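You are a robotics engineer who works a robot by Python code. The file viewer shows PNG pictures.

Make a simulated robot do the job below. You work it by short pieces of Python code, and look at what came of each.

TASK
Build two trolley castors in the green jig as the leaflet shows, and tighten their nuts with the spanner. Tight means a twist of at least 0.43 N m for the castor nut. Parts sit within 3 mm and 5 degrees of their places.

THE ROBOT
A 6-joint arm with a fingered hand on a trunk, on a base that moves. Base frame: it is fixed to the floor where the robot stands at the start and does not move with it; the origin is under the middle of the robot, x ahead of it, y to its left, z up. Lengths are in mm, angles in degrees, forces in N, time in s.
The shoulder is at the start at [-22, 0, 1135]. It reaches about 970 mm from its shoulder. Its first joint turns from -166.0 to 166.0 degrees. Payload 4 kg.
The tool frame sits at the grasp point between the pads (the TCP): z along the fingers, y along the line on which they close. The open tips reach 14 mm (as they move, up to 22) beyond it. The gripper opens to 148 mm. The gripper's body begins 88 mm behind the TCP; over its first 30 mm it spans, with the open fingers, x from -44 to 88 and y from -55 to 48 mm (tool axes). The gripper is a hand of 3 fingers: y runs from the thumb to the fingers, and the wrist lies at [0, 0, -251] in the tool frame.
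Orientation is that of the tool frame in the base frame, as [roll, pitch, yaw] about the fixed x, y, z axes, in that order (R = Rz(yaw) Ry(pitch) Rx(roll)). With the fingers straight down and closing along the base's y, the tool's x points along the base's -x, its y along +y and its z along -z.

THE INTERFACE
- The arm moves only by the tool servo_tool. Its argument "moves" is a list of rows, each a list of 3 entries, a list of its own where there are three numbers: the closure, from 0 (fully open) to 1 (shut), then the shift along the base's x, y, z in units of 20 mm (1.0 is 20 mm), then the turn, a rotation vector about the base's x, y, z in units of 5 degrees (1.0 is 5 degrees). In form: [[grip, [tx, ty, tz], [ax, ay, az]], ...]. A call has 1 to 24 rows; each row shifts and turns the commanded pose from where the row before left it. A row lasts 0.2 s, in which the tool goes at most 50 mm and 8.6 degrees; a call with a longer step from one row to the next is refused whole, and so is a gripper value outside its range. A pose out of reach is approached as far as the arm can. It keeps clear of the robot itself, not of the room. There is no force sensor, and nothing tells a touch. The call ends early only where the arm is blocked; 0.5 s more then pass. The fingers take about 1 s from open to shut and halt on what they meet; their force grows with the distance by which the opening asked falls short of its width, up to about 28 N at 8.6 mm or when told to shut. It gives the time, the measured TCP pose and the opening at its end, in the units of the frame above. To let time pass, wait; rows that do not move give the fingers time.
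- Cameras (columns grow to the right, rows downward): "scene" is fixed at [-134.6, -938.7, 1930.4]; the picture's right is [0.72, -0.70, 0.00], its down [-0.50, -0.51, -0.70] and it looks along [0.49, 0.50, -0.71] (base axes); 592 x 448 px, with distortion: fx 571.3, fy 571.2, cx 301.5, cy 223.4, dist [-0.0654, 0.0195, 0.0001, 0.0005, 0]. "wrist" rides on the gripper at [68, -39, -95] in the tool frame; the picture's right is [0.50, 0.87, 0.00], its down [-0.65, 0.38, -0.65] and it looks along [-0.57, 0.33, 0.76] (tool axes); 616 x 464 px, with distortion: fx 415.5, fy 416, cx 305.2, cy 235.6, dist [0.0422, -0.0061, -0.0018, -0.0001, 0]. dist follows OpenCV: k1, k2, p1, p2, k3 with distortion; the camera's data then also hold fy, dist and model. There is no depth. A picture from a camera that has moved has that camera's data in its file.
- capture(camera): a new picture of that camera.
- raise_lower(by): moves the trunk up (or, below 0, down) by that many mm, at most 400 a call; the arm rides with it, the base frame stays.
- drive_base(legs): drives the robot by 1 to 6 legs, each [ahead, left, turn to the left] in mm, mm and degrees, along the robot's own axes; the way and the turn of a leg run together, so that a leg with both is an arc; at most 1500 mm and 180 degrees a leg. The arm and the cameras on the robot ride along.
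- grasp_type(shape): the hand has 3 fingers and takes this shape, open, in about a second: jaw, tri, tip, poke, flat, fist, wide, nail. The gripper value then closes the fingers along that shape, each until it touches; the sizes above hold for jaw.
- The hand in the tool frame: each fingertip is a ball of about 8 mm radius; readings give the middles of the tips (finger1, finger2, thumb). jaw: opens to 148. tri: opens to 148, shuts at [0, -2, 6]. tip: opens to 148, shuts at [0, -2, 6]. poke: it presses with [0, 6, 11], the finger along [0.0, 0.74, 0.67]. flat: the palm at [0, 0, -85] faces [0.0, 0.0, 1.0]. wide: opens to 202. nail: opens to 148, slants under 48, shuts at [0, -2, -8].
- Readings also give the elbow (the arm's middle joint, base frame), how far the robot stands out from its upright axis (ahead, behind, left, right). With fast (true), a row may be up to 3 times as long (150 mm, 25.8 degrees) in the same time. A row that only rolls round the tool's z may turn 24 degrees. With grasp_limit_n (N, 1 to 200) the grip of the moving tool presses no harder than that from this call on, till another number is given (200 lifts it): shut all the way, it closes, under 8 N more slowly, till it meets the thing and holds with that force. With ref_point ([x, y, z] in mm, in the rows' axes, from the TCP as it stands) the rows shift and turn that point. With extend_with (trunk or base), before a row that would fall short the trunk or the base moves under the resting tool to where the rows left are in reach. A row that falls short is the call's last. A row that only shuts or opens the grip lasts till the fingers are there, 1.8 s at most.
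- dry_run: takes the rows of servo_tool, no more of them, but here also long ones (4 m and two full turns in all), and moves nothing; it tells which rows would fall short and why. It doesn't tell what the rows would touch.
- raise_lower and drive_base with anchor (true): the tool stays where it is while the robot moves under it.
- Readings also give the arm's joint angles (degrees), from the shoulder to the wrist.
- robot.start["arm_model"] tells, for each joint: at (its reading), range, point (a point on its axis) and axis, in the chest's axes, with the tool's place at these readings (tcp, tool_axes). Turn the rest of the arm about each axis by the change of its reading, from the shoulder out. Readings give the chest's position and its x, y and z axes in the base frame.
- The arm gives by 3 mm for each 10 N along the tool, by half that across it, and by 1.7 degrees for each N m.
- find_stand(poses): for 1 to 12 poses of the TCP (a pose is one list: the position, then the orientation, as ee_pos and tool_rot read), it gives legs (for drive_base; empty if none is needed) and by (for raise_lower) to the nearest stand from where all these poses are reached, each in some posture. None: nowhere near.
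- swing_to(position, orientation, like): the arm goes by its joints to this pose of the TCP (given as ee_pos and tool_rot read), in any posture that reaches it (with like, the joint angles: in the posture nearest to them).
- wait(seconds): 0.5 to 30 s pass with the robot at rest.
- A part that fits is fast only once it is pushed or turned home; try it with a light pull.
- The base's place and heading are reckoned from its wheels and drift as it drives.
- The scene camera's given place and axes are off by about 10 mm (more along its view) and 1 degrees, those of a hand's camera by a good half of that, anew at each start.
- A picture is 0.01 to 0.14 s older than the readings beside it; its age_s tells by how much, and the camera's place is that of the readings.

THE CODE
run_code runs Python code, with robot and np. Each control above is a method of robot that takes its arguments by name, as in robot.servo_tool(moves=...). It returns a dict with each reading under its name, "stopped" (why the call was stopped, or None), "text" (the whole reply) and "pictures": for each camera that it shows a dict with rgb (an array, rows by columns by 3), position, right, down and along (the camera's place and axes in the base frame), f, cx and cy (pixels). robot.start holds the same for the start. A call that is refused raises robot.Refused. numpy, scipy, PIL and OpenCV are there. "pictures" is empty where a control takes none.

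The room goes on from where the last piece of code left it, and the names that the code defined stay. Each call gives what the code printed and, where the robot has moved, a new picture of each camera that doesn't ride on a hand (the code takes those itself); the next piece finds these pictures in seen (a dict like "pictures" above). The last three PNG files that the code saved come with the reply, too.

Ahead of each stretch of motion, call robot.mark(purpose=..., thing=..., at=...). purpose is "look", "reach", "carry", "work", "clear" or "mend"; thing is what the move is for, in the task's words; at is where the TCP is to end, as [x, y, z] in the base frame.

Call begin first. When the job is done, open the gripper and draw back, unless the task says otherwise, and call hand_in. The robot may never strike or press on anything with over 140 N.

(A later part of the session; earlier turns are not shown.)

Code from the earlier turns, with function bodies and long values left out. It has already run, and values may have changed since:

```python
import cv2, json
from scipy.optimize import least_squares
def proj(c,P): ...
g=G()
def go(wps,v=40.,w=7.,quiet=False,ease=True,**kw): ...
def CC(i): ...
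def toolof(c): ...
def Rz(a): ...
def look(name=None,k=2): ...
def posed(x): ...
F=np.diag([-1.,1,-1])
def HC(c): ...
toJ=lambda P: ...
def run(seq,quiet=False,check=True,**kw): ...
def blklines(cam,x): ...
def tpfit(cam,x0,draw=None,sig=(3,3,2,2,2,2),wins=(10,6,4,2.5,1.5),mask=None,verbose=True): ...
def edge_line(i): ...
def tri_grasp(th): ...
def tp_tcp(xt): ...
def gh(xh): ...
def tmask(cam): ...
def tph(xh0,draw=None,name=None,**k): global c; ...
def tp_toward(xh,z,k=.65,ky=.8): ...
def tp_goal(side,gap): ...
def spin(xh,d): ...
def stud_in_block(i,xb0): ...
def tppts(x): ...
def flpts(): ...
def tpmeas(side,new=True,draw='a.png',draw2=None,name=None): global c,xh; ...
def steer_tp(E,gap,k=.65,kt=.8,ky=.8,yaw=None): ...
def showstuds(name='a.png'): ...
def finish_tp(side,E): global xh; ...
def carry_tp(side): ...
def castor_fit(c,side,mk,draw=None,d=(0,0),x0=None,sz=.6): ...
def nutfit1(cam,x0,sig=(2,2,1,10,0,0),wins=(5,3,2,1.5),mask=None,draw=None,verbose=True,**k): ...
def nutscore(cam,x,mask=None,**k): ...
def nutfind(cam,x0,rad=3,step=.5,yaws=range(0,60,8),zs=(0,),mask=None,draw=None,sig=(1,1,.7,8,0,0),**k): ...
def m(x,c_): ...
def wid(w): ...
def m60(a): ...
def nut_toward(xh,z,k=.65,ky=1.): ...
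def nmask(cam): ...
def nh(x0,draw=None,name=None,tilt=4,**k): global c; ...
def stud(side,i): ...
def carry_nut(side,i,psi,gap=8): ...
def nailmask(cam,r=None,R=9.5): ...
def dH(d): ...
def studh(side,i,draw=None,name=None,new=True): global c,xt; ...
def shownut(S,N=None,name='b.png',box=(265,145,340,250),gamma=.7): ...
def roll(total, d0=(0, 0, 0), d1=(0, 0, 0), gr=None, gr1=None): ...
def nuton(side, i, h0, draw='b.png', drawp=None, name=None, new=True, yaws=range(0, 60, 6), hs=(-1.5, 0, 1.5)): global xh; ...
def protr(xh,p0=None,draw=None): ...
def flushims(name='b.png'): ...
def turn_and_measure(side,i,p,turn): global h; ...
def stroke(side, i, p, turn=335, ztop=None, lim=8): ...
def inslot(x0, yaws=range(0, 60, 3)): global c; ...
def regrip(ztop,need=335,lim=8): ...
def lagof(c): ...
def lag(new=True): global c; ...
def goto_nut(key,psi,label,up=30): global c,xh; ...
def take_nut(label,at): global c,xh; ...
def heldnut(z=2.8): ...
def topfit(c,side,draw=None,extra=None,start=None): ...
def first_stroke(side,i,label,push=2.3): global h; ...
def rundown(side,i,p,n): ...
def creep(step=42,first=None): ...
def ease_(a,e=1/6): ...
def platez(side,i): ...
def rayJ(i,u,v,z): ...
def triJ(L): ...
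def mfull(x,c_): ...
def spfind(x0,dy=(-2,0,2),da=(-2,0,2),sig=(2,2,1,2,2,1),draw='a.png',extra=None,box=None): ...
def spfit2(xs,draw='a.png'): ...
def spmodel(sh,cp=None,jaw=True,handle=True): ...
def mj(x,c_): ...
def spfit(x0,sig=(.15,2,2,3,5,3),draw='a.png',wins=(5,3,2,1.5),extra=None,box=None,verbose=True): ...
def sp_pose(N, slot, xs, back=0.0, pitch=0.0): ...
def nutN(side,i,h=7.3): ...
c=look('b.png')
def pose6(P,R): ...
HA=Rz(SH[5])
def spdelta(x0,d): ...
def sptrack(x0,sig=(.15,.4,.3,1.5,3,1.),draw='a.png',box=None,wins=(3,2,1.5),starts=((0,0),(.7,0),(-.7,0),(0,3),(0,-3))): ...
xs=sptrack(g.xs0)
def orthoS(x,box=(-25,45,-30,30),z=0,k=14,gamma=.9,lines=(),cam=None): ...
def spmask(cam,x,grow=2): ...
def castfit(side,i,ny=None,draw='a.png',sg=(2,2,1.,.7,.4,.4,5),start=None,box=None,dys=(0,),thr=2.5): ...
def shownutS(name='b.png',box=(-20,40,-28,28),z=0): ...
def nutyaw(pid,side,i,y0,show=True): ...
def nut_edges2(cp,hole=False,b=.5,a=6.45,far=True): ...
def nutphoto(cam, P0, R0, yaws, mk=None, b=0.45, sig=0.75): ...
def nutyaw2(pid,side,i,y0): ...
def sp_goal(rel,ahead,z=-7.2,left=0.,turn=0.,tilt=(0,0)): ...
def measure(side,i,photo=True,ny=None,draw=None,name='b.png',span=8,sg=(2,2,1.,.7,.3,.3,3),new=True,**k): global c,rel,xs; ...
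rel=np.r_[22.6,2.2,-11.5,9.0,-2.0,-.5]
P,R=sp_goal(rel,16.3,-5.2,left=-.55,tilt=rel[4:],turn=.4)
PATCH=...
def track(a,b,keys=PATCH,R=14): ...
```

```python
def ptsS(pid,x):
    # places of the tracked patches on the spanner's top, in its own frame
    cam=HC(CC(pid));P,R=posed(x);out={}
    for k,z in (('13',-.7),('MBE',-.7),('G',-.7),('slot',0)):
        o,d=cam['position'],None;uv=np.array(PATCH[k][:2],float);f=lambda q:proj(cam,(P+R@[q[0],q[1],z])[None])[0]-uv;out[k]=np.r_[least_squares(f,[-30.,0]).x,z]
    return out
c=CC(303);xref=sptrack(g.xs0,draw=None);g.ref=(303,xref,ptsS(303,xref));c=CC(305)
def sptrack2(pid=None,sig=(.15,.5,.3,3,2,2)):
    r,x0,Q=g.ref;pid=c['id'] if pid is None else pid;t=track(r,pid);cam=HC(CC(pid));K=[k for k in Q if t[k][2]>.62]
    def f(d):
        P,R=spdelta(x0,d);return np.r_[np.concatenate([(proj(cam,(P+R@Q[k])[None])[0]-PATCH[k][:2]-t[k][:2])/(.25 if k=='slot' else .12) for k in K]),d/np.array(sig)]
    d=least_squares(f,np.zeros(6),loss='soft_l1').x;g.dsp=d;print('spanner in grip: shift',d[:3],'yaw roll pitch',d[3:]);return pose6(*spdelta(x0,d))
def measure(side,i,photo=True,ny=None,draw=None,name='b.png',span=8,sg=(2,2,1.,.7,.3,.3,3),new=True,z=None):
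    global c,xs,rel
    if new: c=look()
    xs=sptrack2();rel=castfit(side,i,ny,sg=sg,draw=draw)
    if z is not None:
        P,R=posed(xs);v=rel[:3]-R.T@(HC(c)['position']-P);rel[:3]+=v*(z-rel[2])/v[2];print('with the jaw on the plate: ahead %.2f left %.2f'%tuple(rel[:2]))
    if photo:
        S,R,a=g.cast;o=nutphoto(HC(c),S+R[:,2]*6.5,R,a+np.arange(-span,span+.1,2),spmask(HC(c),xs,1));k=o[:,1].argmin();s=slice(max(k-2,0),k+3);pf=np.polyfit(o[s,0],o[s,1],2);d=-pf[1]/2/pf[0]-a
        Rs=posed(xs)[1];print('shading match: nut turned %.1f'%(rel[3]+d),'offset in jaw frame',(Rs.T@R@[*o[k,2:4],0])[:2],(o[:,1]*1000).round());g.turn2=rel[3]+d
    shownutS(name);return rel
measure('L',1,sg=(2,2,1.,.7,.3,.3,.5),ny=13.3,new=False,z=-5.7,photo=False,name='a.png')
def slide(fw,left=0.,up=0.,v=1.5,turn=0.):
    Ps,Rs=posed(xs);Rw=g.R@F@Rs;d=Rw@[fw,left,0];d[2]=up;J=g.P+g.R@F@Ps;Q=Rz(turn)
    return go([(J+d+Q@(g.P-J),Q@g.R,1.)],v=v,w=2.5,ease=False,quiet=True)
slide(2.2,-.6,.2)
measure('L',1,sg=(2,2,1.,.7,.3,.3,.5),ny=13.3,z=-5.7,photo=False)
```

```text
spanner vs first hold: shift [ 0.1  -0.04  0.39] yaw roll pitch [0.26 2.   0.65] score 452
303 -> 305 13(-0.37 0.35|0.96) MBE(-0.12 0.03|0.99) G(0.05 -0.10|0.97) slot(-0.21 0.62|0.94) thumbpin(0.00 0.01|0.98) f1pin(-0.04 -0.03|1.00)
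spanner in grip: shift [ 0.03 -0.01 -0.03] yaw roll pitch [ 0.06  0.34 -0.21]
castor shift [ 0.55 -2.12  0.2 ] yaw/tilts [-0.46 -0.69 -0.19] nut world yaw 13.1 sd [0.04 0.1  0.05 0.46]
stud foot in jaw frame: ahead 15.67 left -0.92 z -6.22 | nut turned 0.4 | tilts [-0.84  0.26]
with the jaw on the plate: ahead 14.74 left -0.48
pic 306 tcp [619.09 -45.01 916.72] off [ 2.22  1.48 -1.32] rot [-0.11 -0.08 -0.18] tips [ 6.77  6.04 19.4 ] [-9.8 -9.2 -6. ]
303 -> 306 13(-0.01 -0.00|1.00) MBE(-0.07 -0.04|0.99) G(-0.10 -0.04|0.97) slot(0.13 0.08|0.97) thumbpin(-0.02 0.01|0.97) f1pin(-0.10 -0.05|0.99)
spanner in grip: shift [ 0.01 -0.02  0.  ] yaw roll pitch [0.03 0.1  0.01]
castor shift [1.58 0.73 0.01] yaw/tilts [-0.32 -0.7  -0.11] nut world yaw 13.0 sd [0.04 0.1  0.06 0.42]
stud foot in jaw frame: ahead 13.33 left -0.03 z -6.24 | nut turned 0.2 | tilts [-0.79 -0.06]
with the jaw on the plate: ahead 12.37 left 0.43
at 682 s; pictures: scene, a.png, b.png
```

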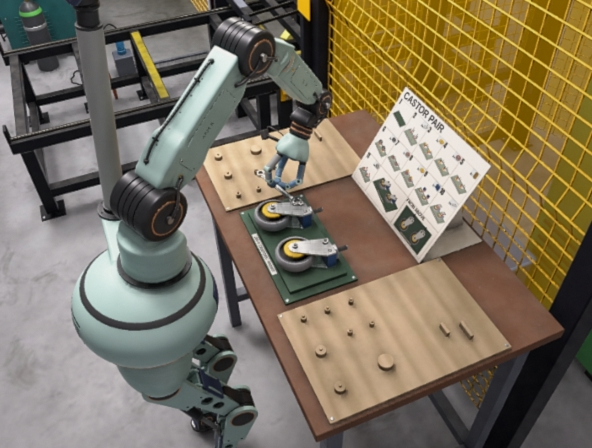

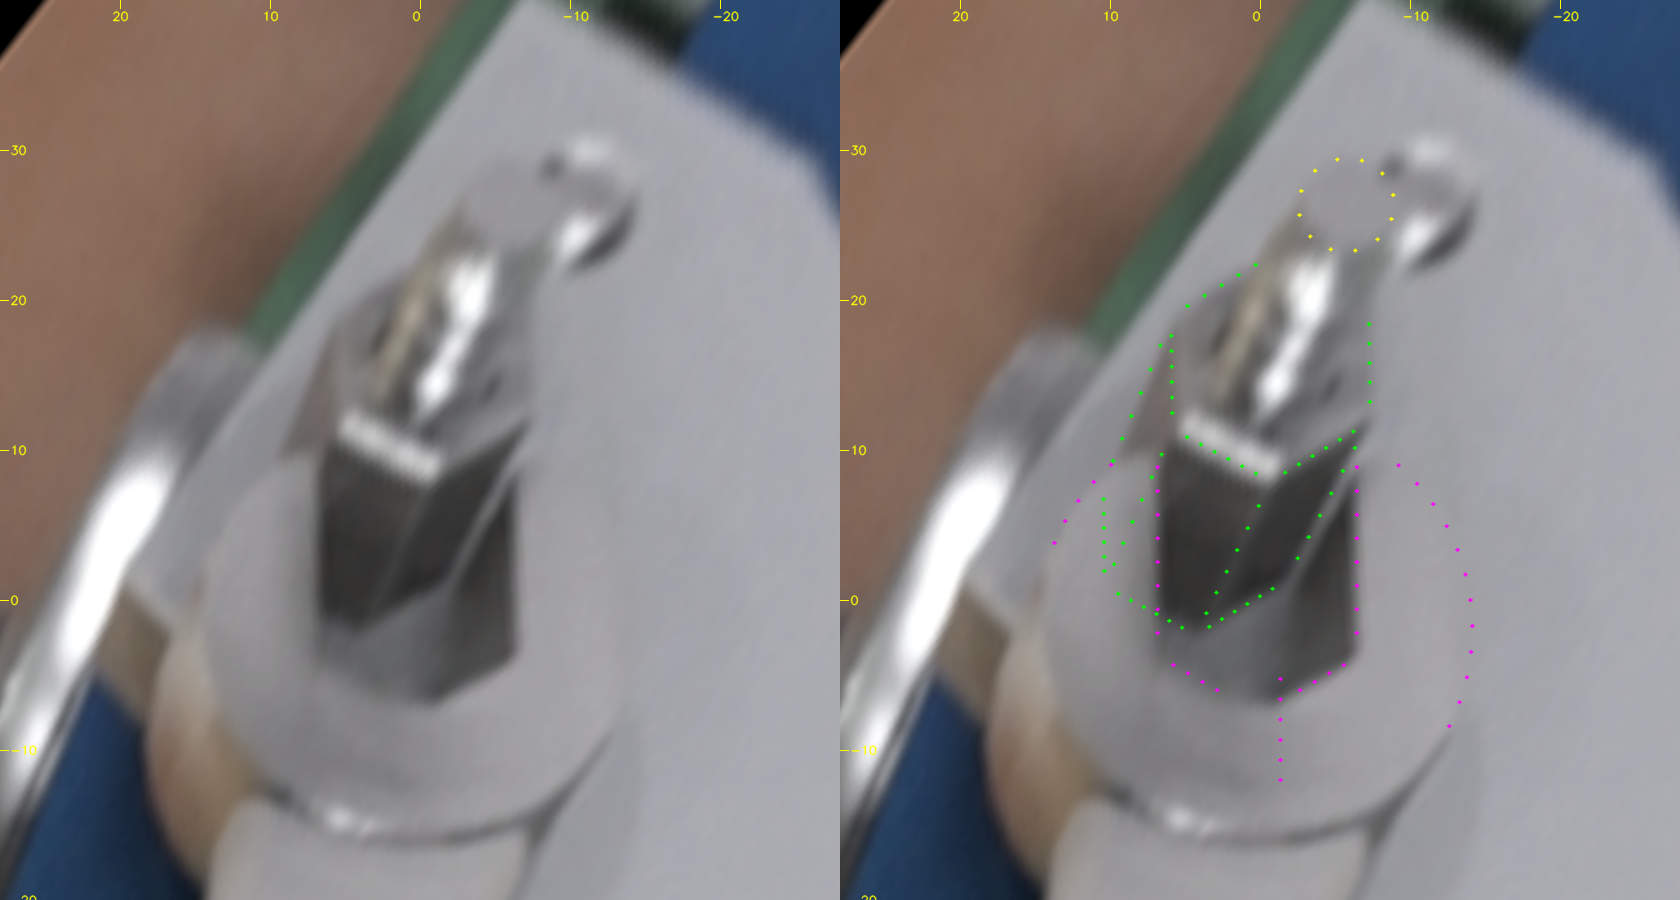

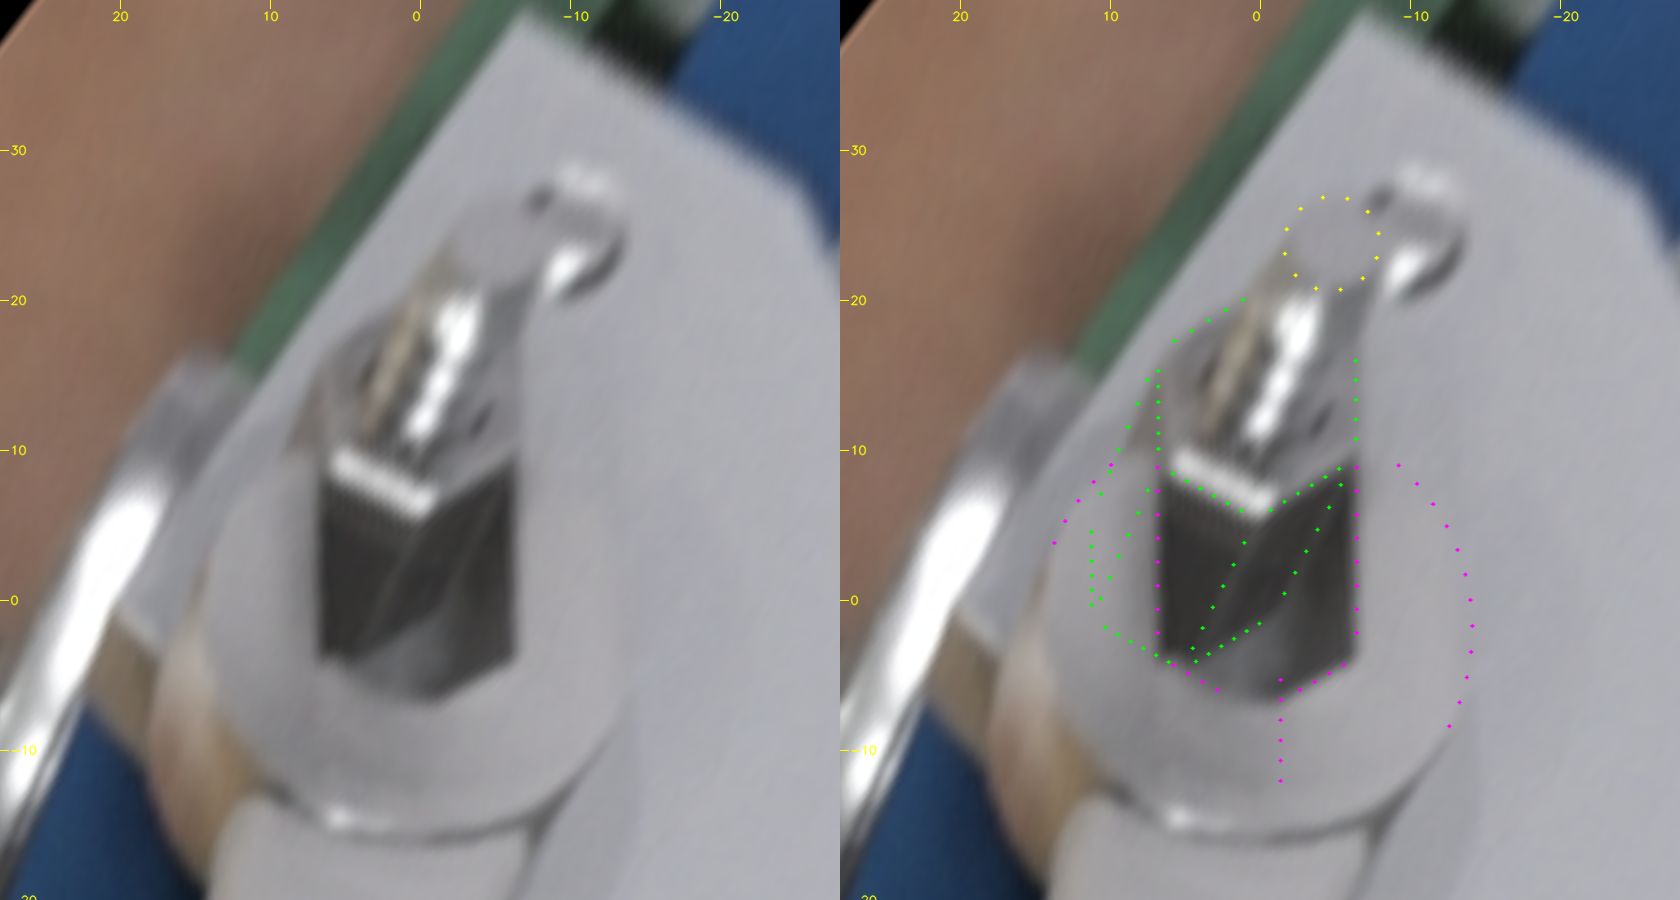

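```python
slide(5,0.1,0.1,v=1.7)
measure('L',1,sg=(2,2,1.,.7,.3,.3,.5),ny=13.3,z=-5.8,photo=False)
```

```text
pic 307 tcp [618.73 -50.22 917.16] off [ 0.64  1.13 -0.98] rot [-0.22 -0.1  -0.32] tips [ 6.77  6.04 19.4 ] [-9.8 -9.2 -6. ]
303 -> 307 13(-0.36 0.47|0.94) MBE(-0.12 0.01|0.99) G(0.07 -0.26|0.94) slot(-0.36 0.78|0.93) thumbpin(-0.11 0.01|0.96) f1pin(-0.10 -0.14|0.99)
spanner in grip: shift [ 0.02 -0.03 -0.05] yaw roll pitch [ 0.11  0.29 -0.28]
castor shift [ 0.49 -0.49  1.05] yaw/tilts [-0.77 -0.64 -0.09] nut world yaw 12.8 sd [0.05 0.09 0.06 0.48]
stud foot in jaw frame: ahead 8.76 left -0.03 z -6.18 | nut turned 0.1 | tilts [-0.87  0.44]
with the jaw on the plate: ahead 8.11 left 0.29
at 683 s; pictures: scene, b.png
```

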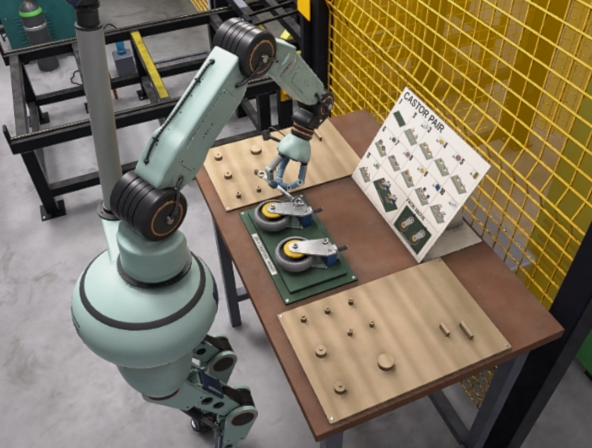

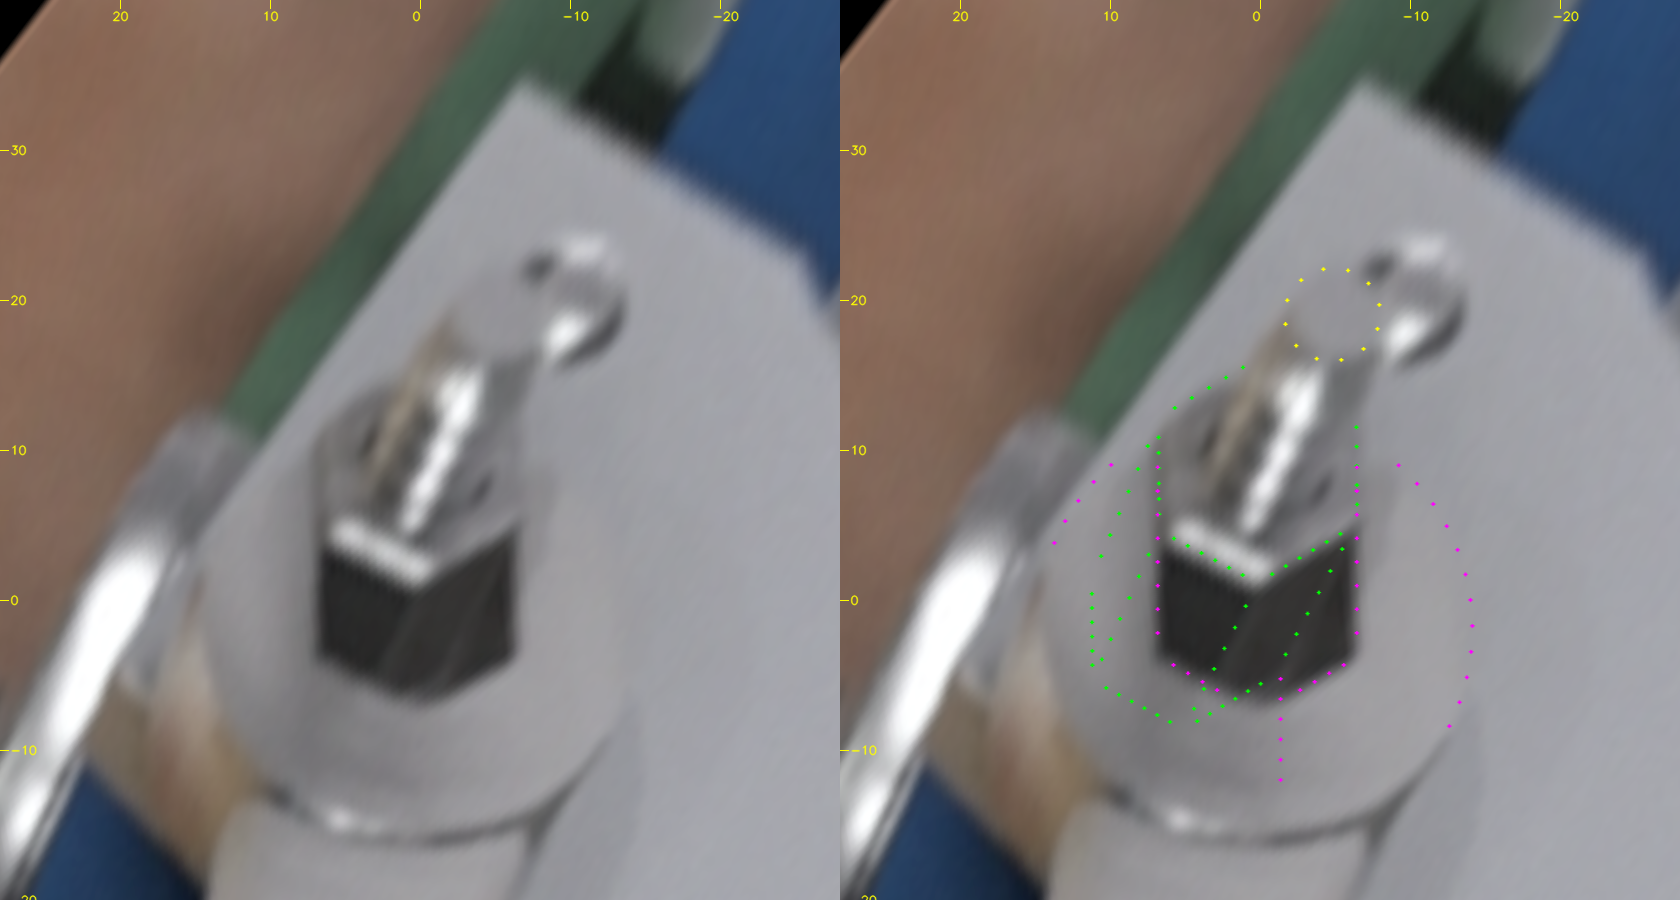

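```python
def swing(deg,w=2.5,shift=(0,0,0),twist=0.):
    # turn the hand about the nut's axis, clockwise
    n=max(1,int(np.ceil(abs(deg)/w)));seq=[]
    for k in range(1,n+1):
        Q=Rz(-deg*k/n);seq.append((g.piv+Q@(g.P-g.piv)+np.array(shift)*k/n,Rz(-twist*k/n)@Q@g.R,1.))
    g.piv=g.piv+shift;g.swung+=deg;return run(seq,quiet=True)
def state(side,i,name='b.png',draw=None):
    # nut follows the jaw: take its turn from the jaw's direction
    global c,xs,rel
    c=look();xs=sptrack2();Rw=toolof(c)[1]@F@posed(xs)[1];slotw=np.degrees(np.arctan2(Rw[1,0],Rw[0,0]))
    rel=castfit(side,i,(slotw+30)%60,sg=(2,2,1.,.7,.6,.6,2),draw=draw);S,R,a=g.cast;shownutS(name)
    Rj=R.T@posed(xs)[1];jaw=np.degrees(np.arctan2(Rj[1,0],Rj[0,0]));Sw=g.P+g.R@F@S;lagv=Sw-g.piv;Rs=g.R@F@posed(xs)[1]@HA
    print('>> swung %.1f | jaw vs castor %.2f | hand lag at nut: along %.2f side %.2f up %.2f'%(g.swung,jaw,lagv@Rs[:,0],lagv@Rs[:,1],lagv[2]));g.hist.append((side,i,g.swung,jaw,lagv@Rs[:,1],*g.dsp,*g.cd[3:6]));return jaw
g.hist=[]
Sh=g.cast[0];g.piv=g.P+g.R@F@Sh;g.swung=0
slide(7,0,0.1,v=2.4)
robot.mark(purpose='work',thing='tighten the left castor\'s rear nut',at=[float(v) for v in g.piv+Rz(-30)@(g.P-g.piv)])
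j0=state('L',1,'a.png')
swing(10);state('L',1)
```

```text
pic 308 tcp [619.29 -56.02 916.24] off [-0.38  2.14 -2.  ] rot [-0.22 -0.13 -0.32] tips [ 6.77  6.04 19.4 ] [-9.8 -9.2 -6. ]
303 -> 308 13(-0.13 1.60|0.94) MBE(-0.04 0.31|0.96) G(-0.07 -0.88|0.96) slot(-0.64 1.84|0.58) thumbpin(-0.07 0.01|0.96) f1pin(-0.11 -0.34|0.98)
spanner in grip: shift [-0.   -0.08 -0.08] yaw roll pitch [ 0.54  0.07 -0.59]
castor shift [ 0.22 -0.34  0.64] yaw/tilts [-0.75 -0.59 -0.12] nut world yaw 12.9 sd [0.05 0.09 0.06 1.81]
stud foot in jaw frame: ahead 2.58 left 0.01 z -6.01 | nut turned -0.2 | tilts [-0.55  0.72]
>> swung 0.0 | jaw vs castor -54.97 | hand lag at nut: along 0.76 side 0.84 up 0.63
pic 309 tcp [631.76 -60.05 916.96] off [-2.51  0.76 -1.28] rot [ 0.05 -0.14 -0.15] tips [ 6.77  6.04 19.4 ] [-9.8 -9.2 -6. ]
303 -> 309 13(0.00 2.27|0.98) MBE(0.06 0.53|0.94) G(-0.13 -1.31|0.88) slot(-0.53 2.97|0.58) thumbpin(-0.28 -0.07|0.98) f1pin(0.23 -0.54|0.97)
spanner in grip: shift [-0.03 -0.11 -0.1 ] yaw roll pitch [ 0.82  0.11 -0.78]
castor shift [-0.82 -1.91  1.15] yaw/tilts [-0.8  -0.49 -0.17] nut world yaw 3.4 sd [0.08 0.13 0.07 1.71]
stud foot in jaw frame: ahead 2.11 left 0.12 z -6.05 | nut turned -0.2 | tilts [-0.41  0.67]
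>> swung 10.0 | jaw vs castor -64.47 | hand lag at nut: along 0.26 side 1.21 up 0.85
at 685 s; pictures: scene, a.png, b.png
```

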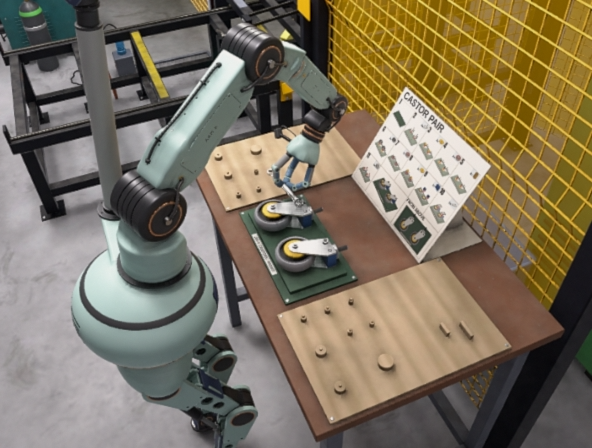

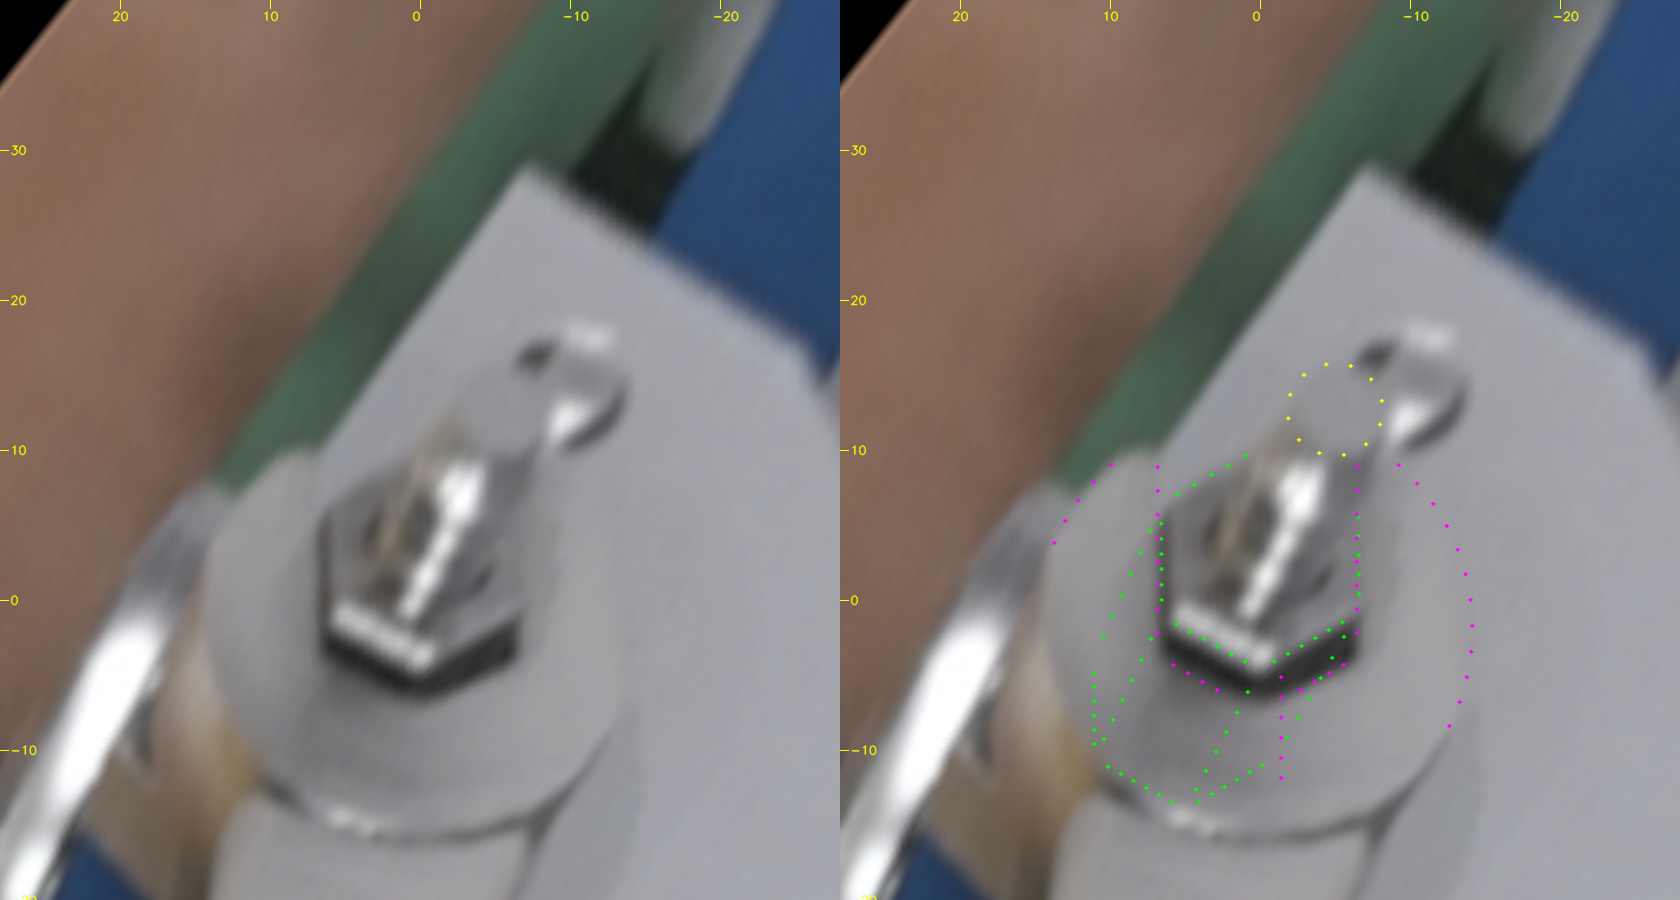

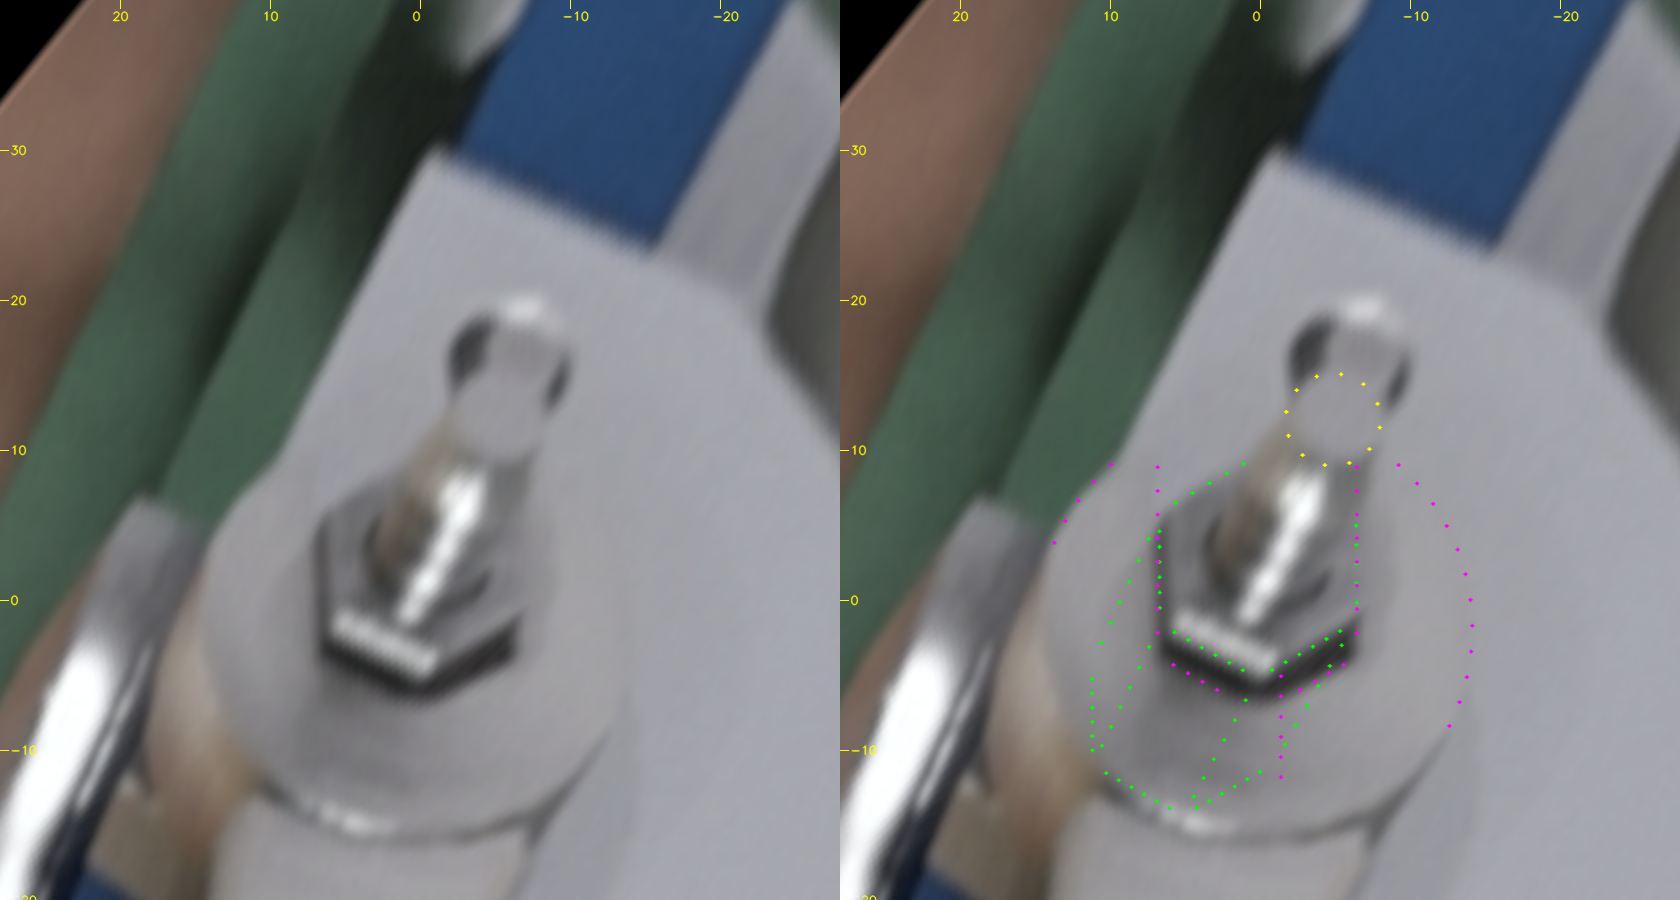

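```python
swing(8,shift=(0,0,.6));state('L',1)
```

```text
pic 310 tcp [644.9  -63.73 918.22] off [-0.57  1.   -0.62] rot [ 0.02  0.13 -0.08] tips [ 6.77  6.04 19.4 ] [-9.8 -9.2 -6. ]
303 -> 310 13(0.22 -0.39|0.96) MBE(-0.02 -0.27|0.97) G(-0.13 -0.20|0.93) slot(-0.19 -0.79|0.59) thumbpin(-0.29 -0.07|0.98) f1pin(-0.14 -0.16|0.99)
spanner in grip: shift [-0.03 -0.05 -0.02] yaw roll pitch [-0.01  0.13  0.13]
castor shift [-0.13 -1.48  1.15] yaw/tilts [-0.97 -0.61  0.25] nut world yaw 54.8 sd [0.06 0.15 0.08 1.73]
stud foot in jaw frame: ahead 2.45 left 0.08 z -6.17 | nut turned -0.1 | tilts [-0.77 -0.17]
>> swung 18.0 | jaw vs castor -73.06 | hand lag at nut: along 0.58 side 0.08 up -0.57
at 686 s; pictures: scene, b.png
```

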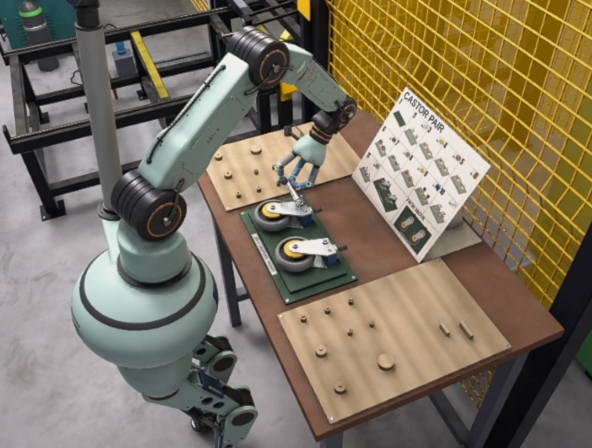

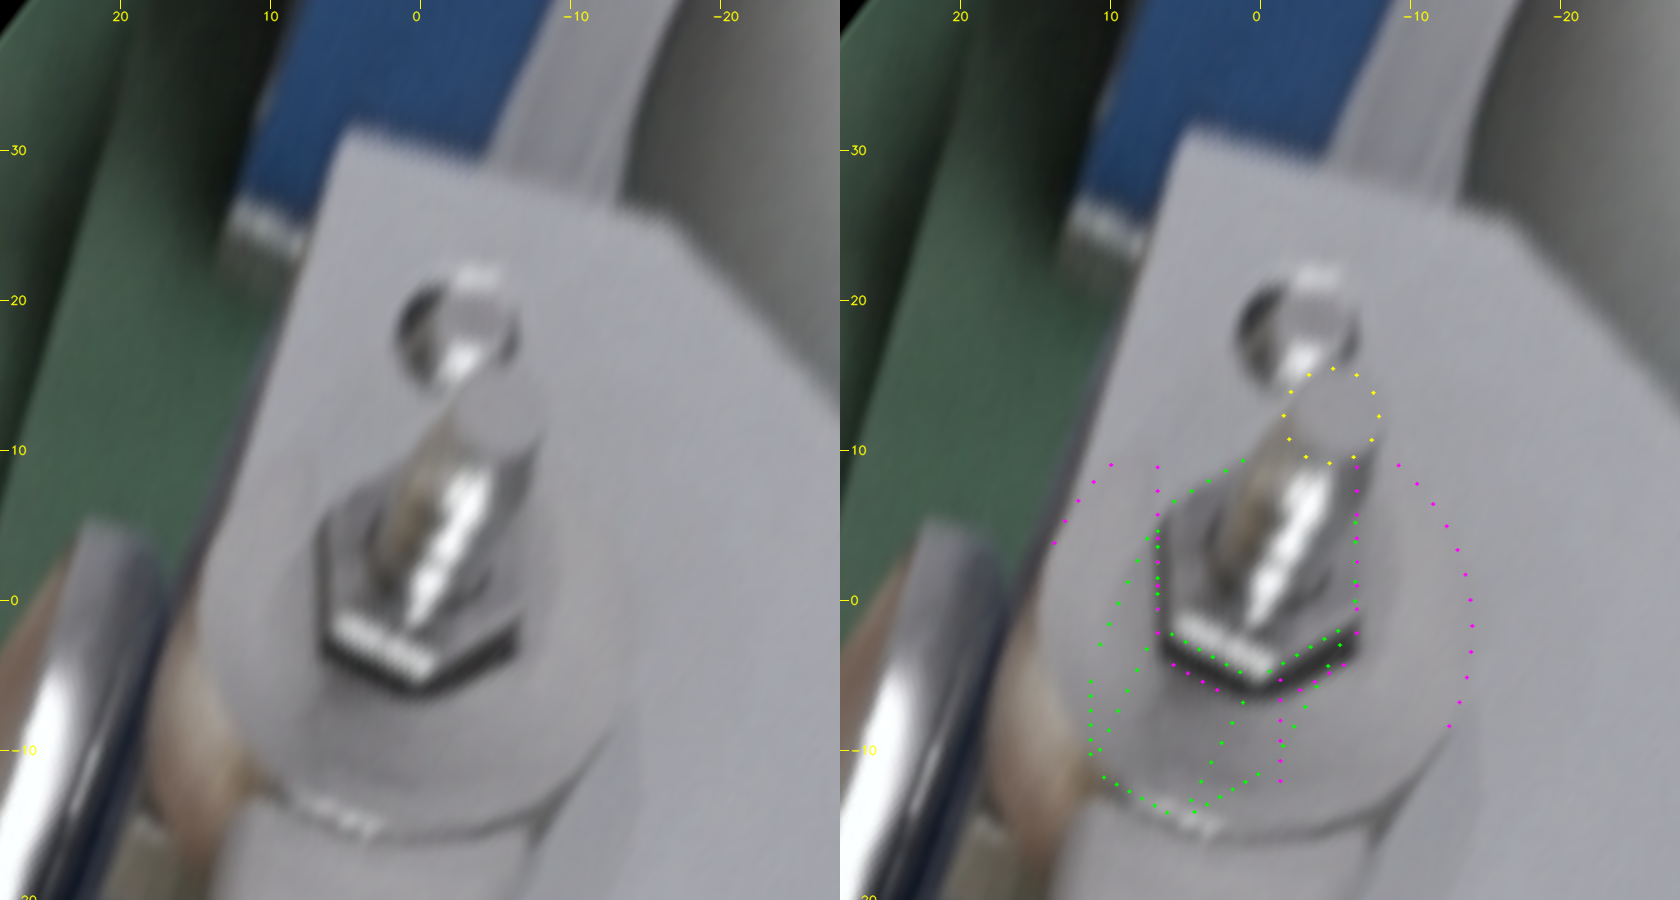

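```python
swing(8);state('L',1)
```

```text
pic 311 tcp [655.18 -68.81 917.01] off [-0.84  1.37 -1.83] rot [-0.    0.36 -0.01] tips [ 6.77  6.04 19.4 ] [-9.8 -9.2 -6. ]
303 -> 311 13(1.90 1.55|0.94) MBE(0.75 0.21|0.94) G(-0.86 -1.23|0.90) slot(2.25 1.75|0.59) thumbpin(-0.38 -0.10|0.97) f1pin(0.21 -0.58|0.97)
spanner in grip: shift [-0.01 -0.15 -0.13] yaw roll pitch [ 1.02  0.14 -0.02]
castor shift [ 0.77 -1.61  0.09] yaw/tilts [-1.58 -0.72  0.38] nut world yaw 47.7 sd [0.05 0.15 0.08 1.64]
stud foot in jaw frame: ahead 2.63 left -0.14 z -6.37 | nut turned -0.3 | tilts [-0.59 -0.07]
>> swung 26.0 | jaw vs castor -79.35 | hand lag at nut: along 0.80 side 1.37 up -0.64
at 687 s; pictures: scene, b.png
```

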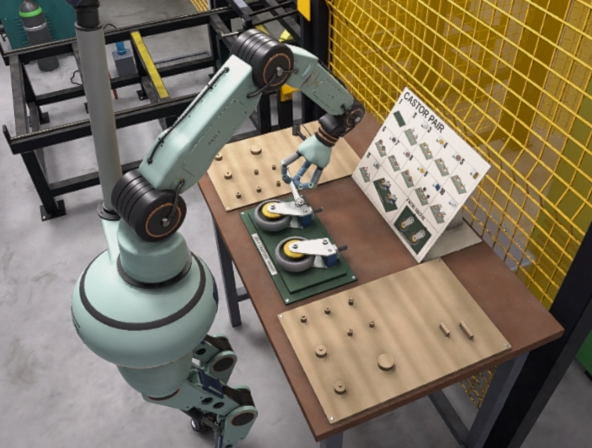

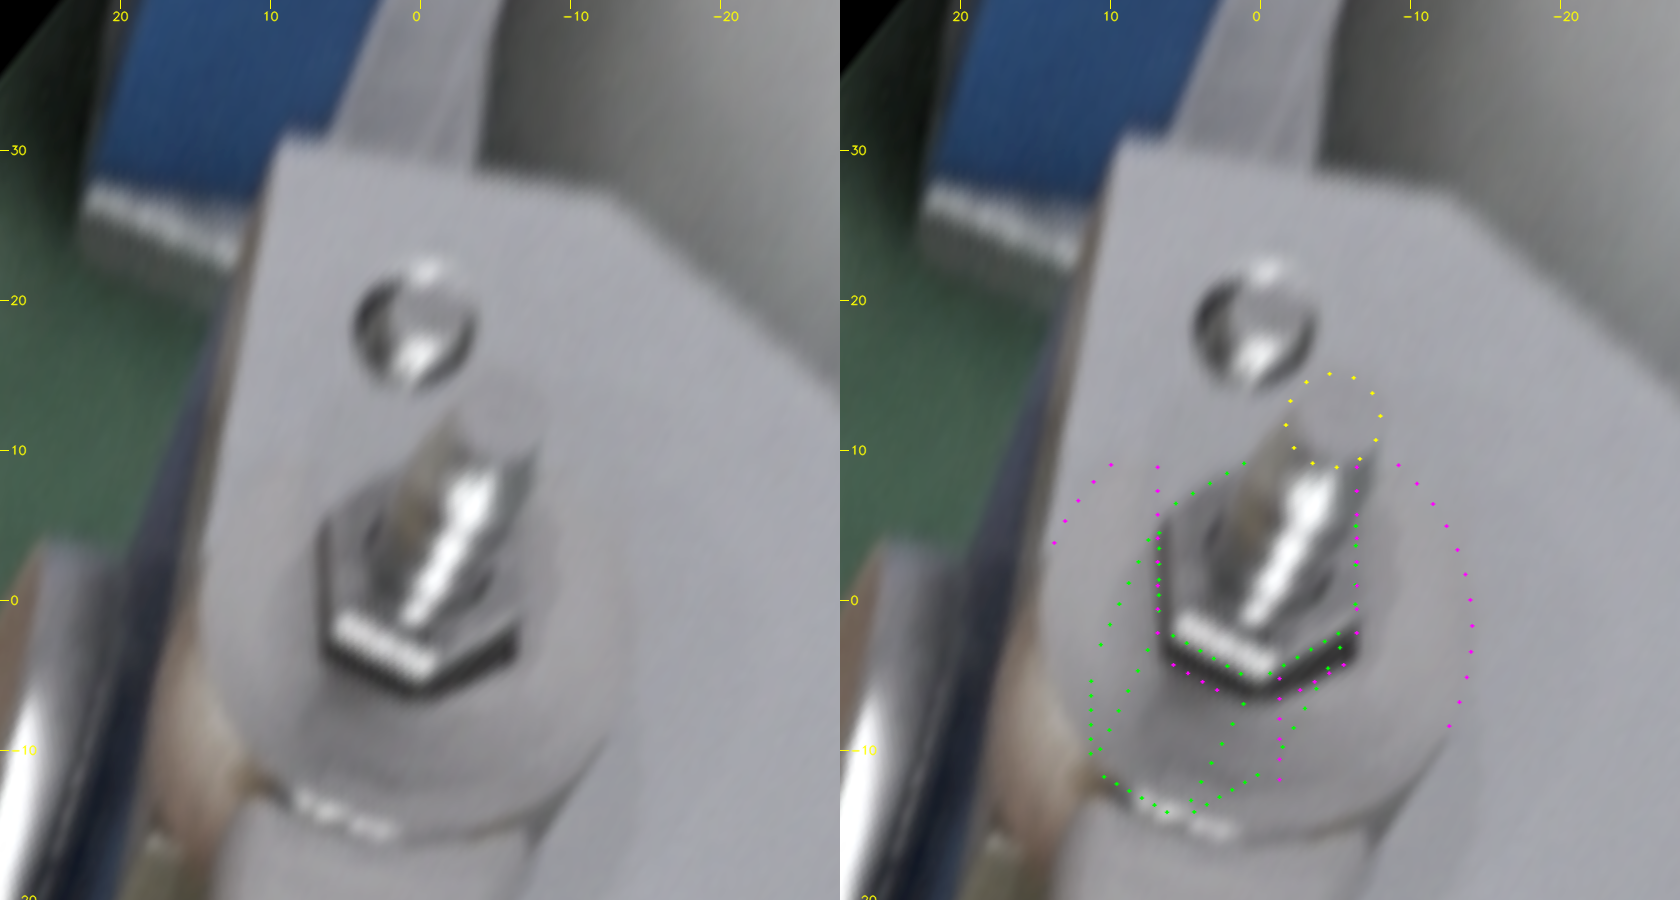

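```python
swing(6,w=2);state('L',1,draw='a.png')
```

```text
pic 312 tcp [663.82 -73.25 918.16] off [ 0.44  1.95 -0.68] rot [-0.21  0.05 -0.07] tips [ 6.77  6.57 19.4 ] [-9.8 -9.3 -6. ]
303 -> 312 13(1.32 0.14|0.95) MBE(0.66 -0.11|0.93) G(-0.59 -0.73|0.83) slot(1.45 -0.15|0.59) thumbpin(-0.28 -0.05|0.97) f1pin(0.02 -0.23|0.98)
spanner in grip: shift [-0.04 -0.1  -0.09] yaw roll pitch [0.46 0.03 0.25]
castor shift [ 0.71 -0.81  0.72] yaw/tilts [-1.34 -0.71  0.28] nut world yaw 40.9 sd [0.06 0.16 0.09 1.64]
stud foot in jaw frame: ahead 2.92 left -0.23 z -6.54 | nut turned -0.5 | tilts [-0.76 -0.27]
>> swung 32.0 | jaw vs castor -86.20 | hand lag at nut: along 1.08 side 0.57 up -1.18
at 688 s; pictures: scene, a.png, b.png
```

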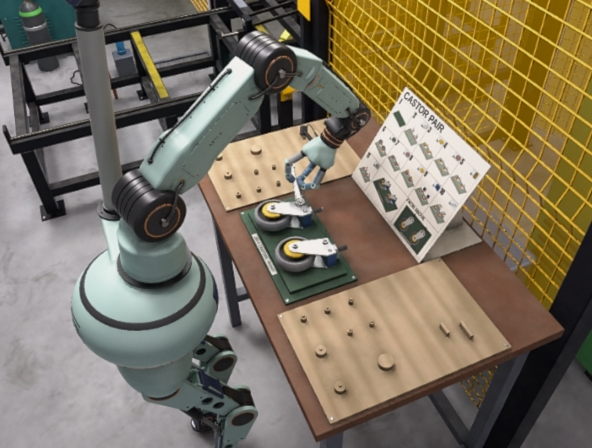

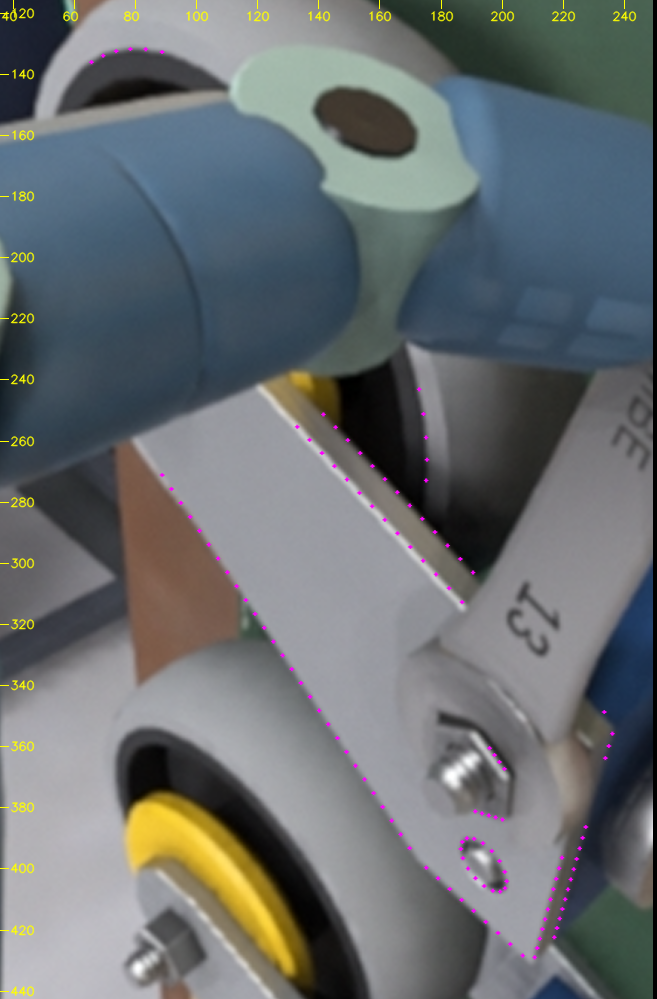

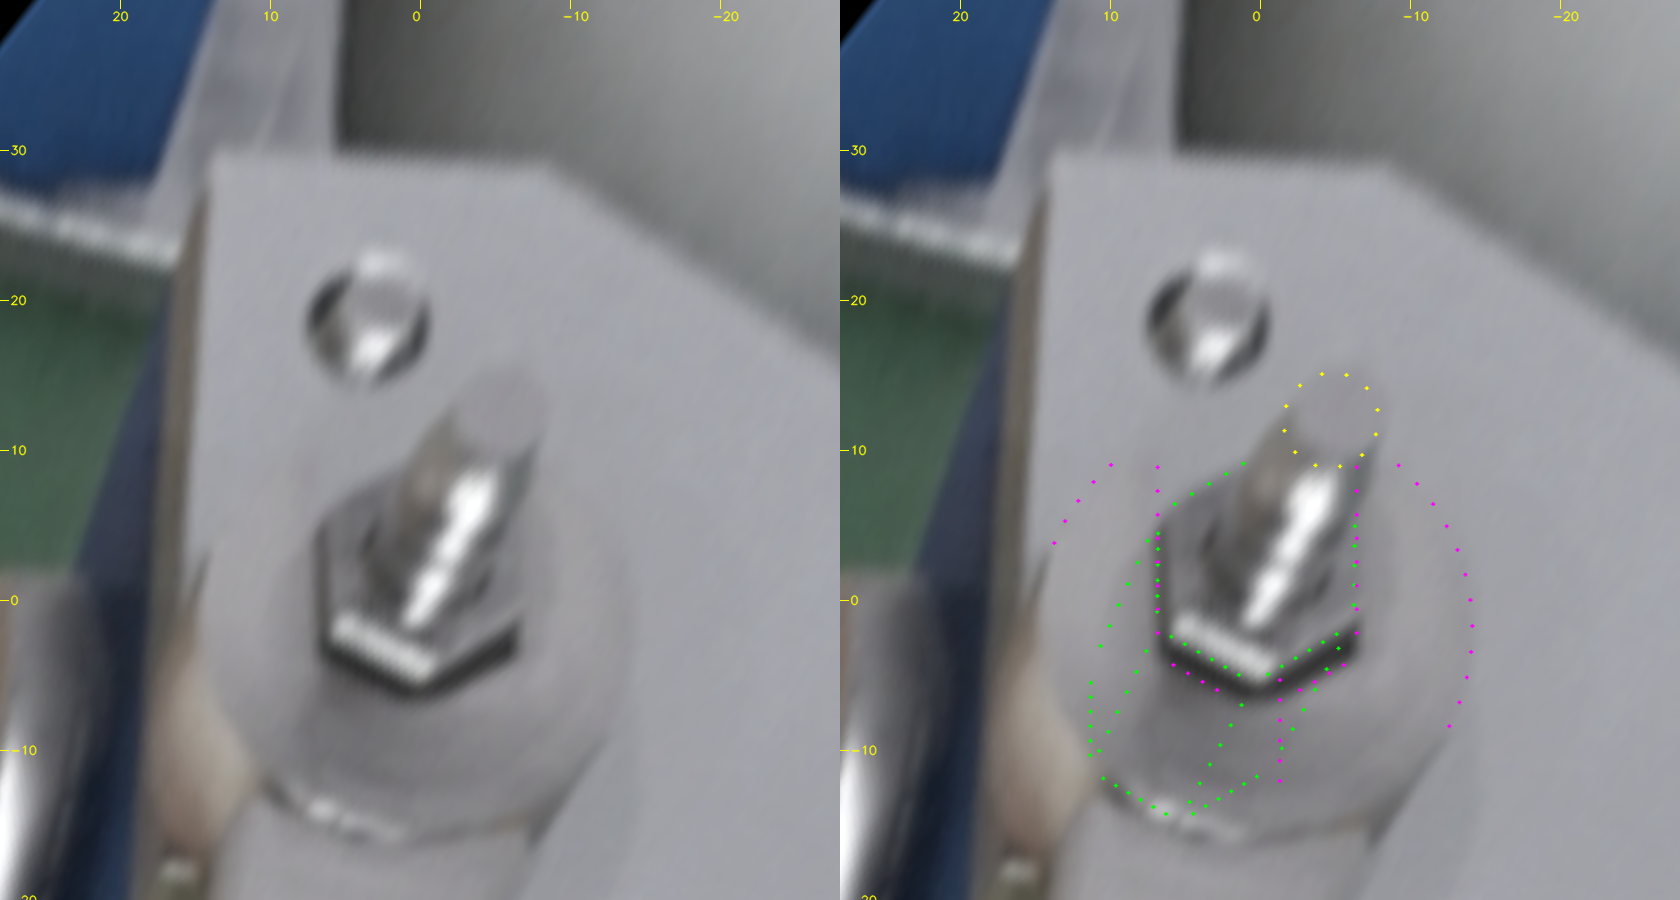

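```python
swing(10,w=2.5,shift=(0,0,-.3));state('L',1)
```

```text
pic 313 tcp [673.31 -81.63 916.18] off [-1.04  3.55 -2.36] rot [-0.08  0.32  0.14] tips [ 6.77  6.28 19.4 ] [ -9.8 -10.   -6. ]
303 -> 313 13(0.83 3.69|0.95) MBE(0.21 0.86|0.84) G(-1.04 -2.19|0.91) slot(0.46 4.90|0.58) thumbpin(-0.58 -0.43|0.91) f1pin(-0.11 -0.75|0.97)
spanner in grip: shift [-0.02 -0.24 -0.09] yaw roll pitch [ 1.57  0.2  -0.93]
castor shift [ 0.25 -0.39  0.74] yaw/tilts [-1.87 -0.65  0.28] nut world yaw 32.4 sd [0.19 0.34 0.21 1.65]
stud foot in jaw frame: ahead 2.70 left -0.26 z -6.48 | nut turned -0.3 | tilts [-0.21  0.94]
>> swung 42.0 | jaw vs castor -94.36 | hand lag at nut: along 0.94 side 2.00 up 0.68
at 689 s; pictures: scene, b.png
```

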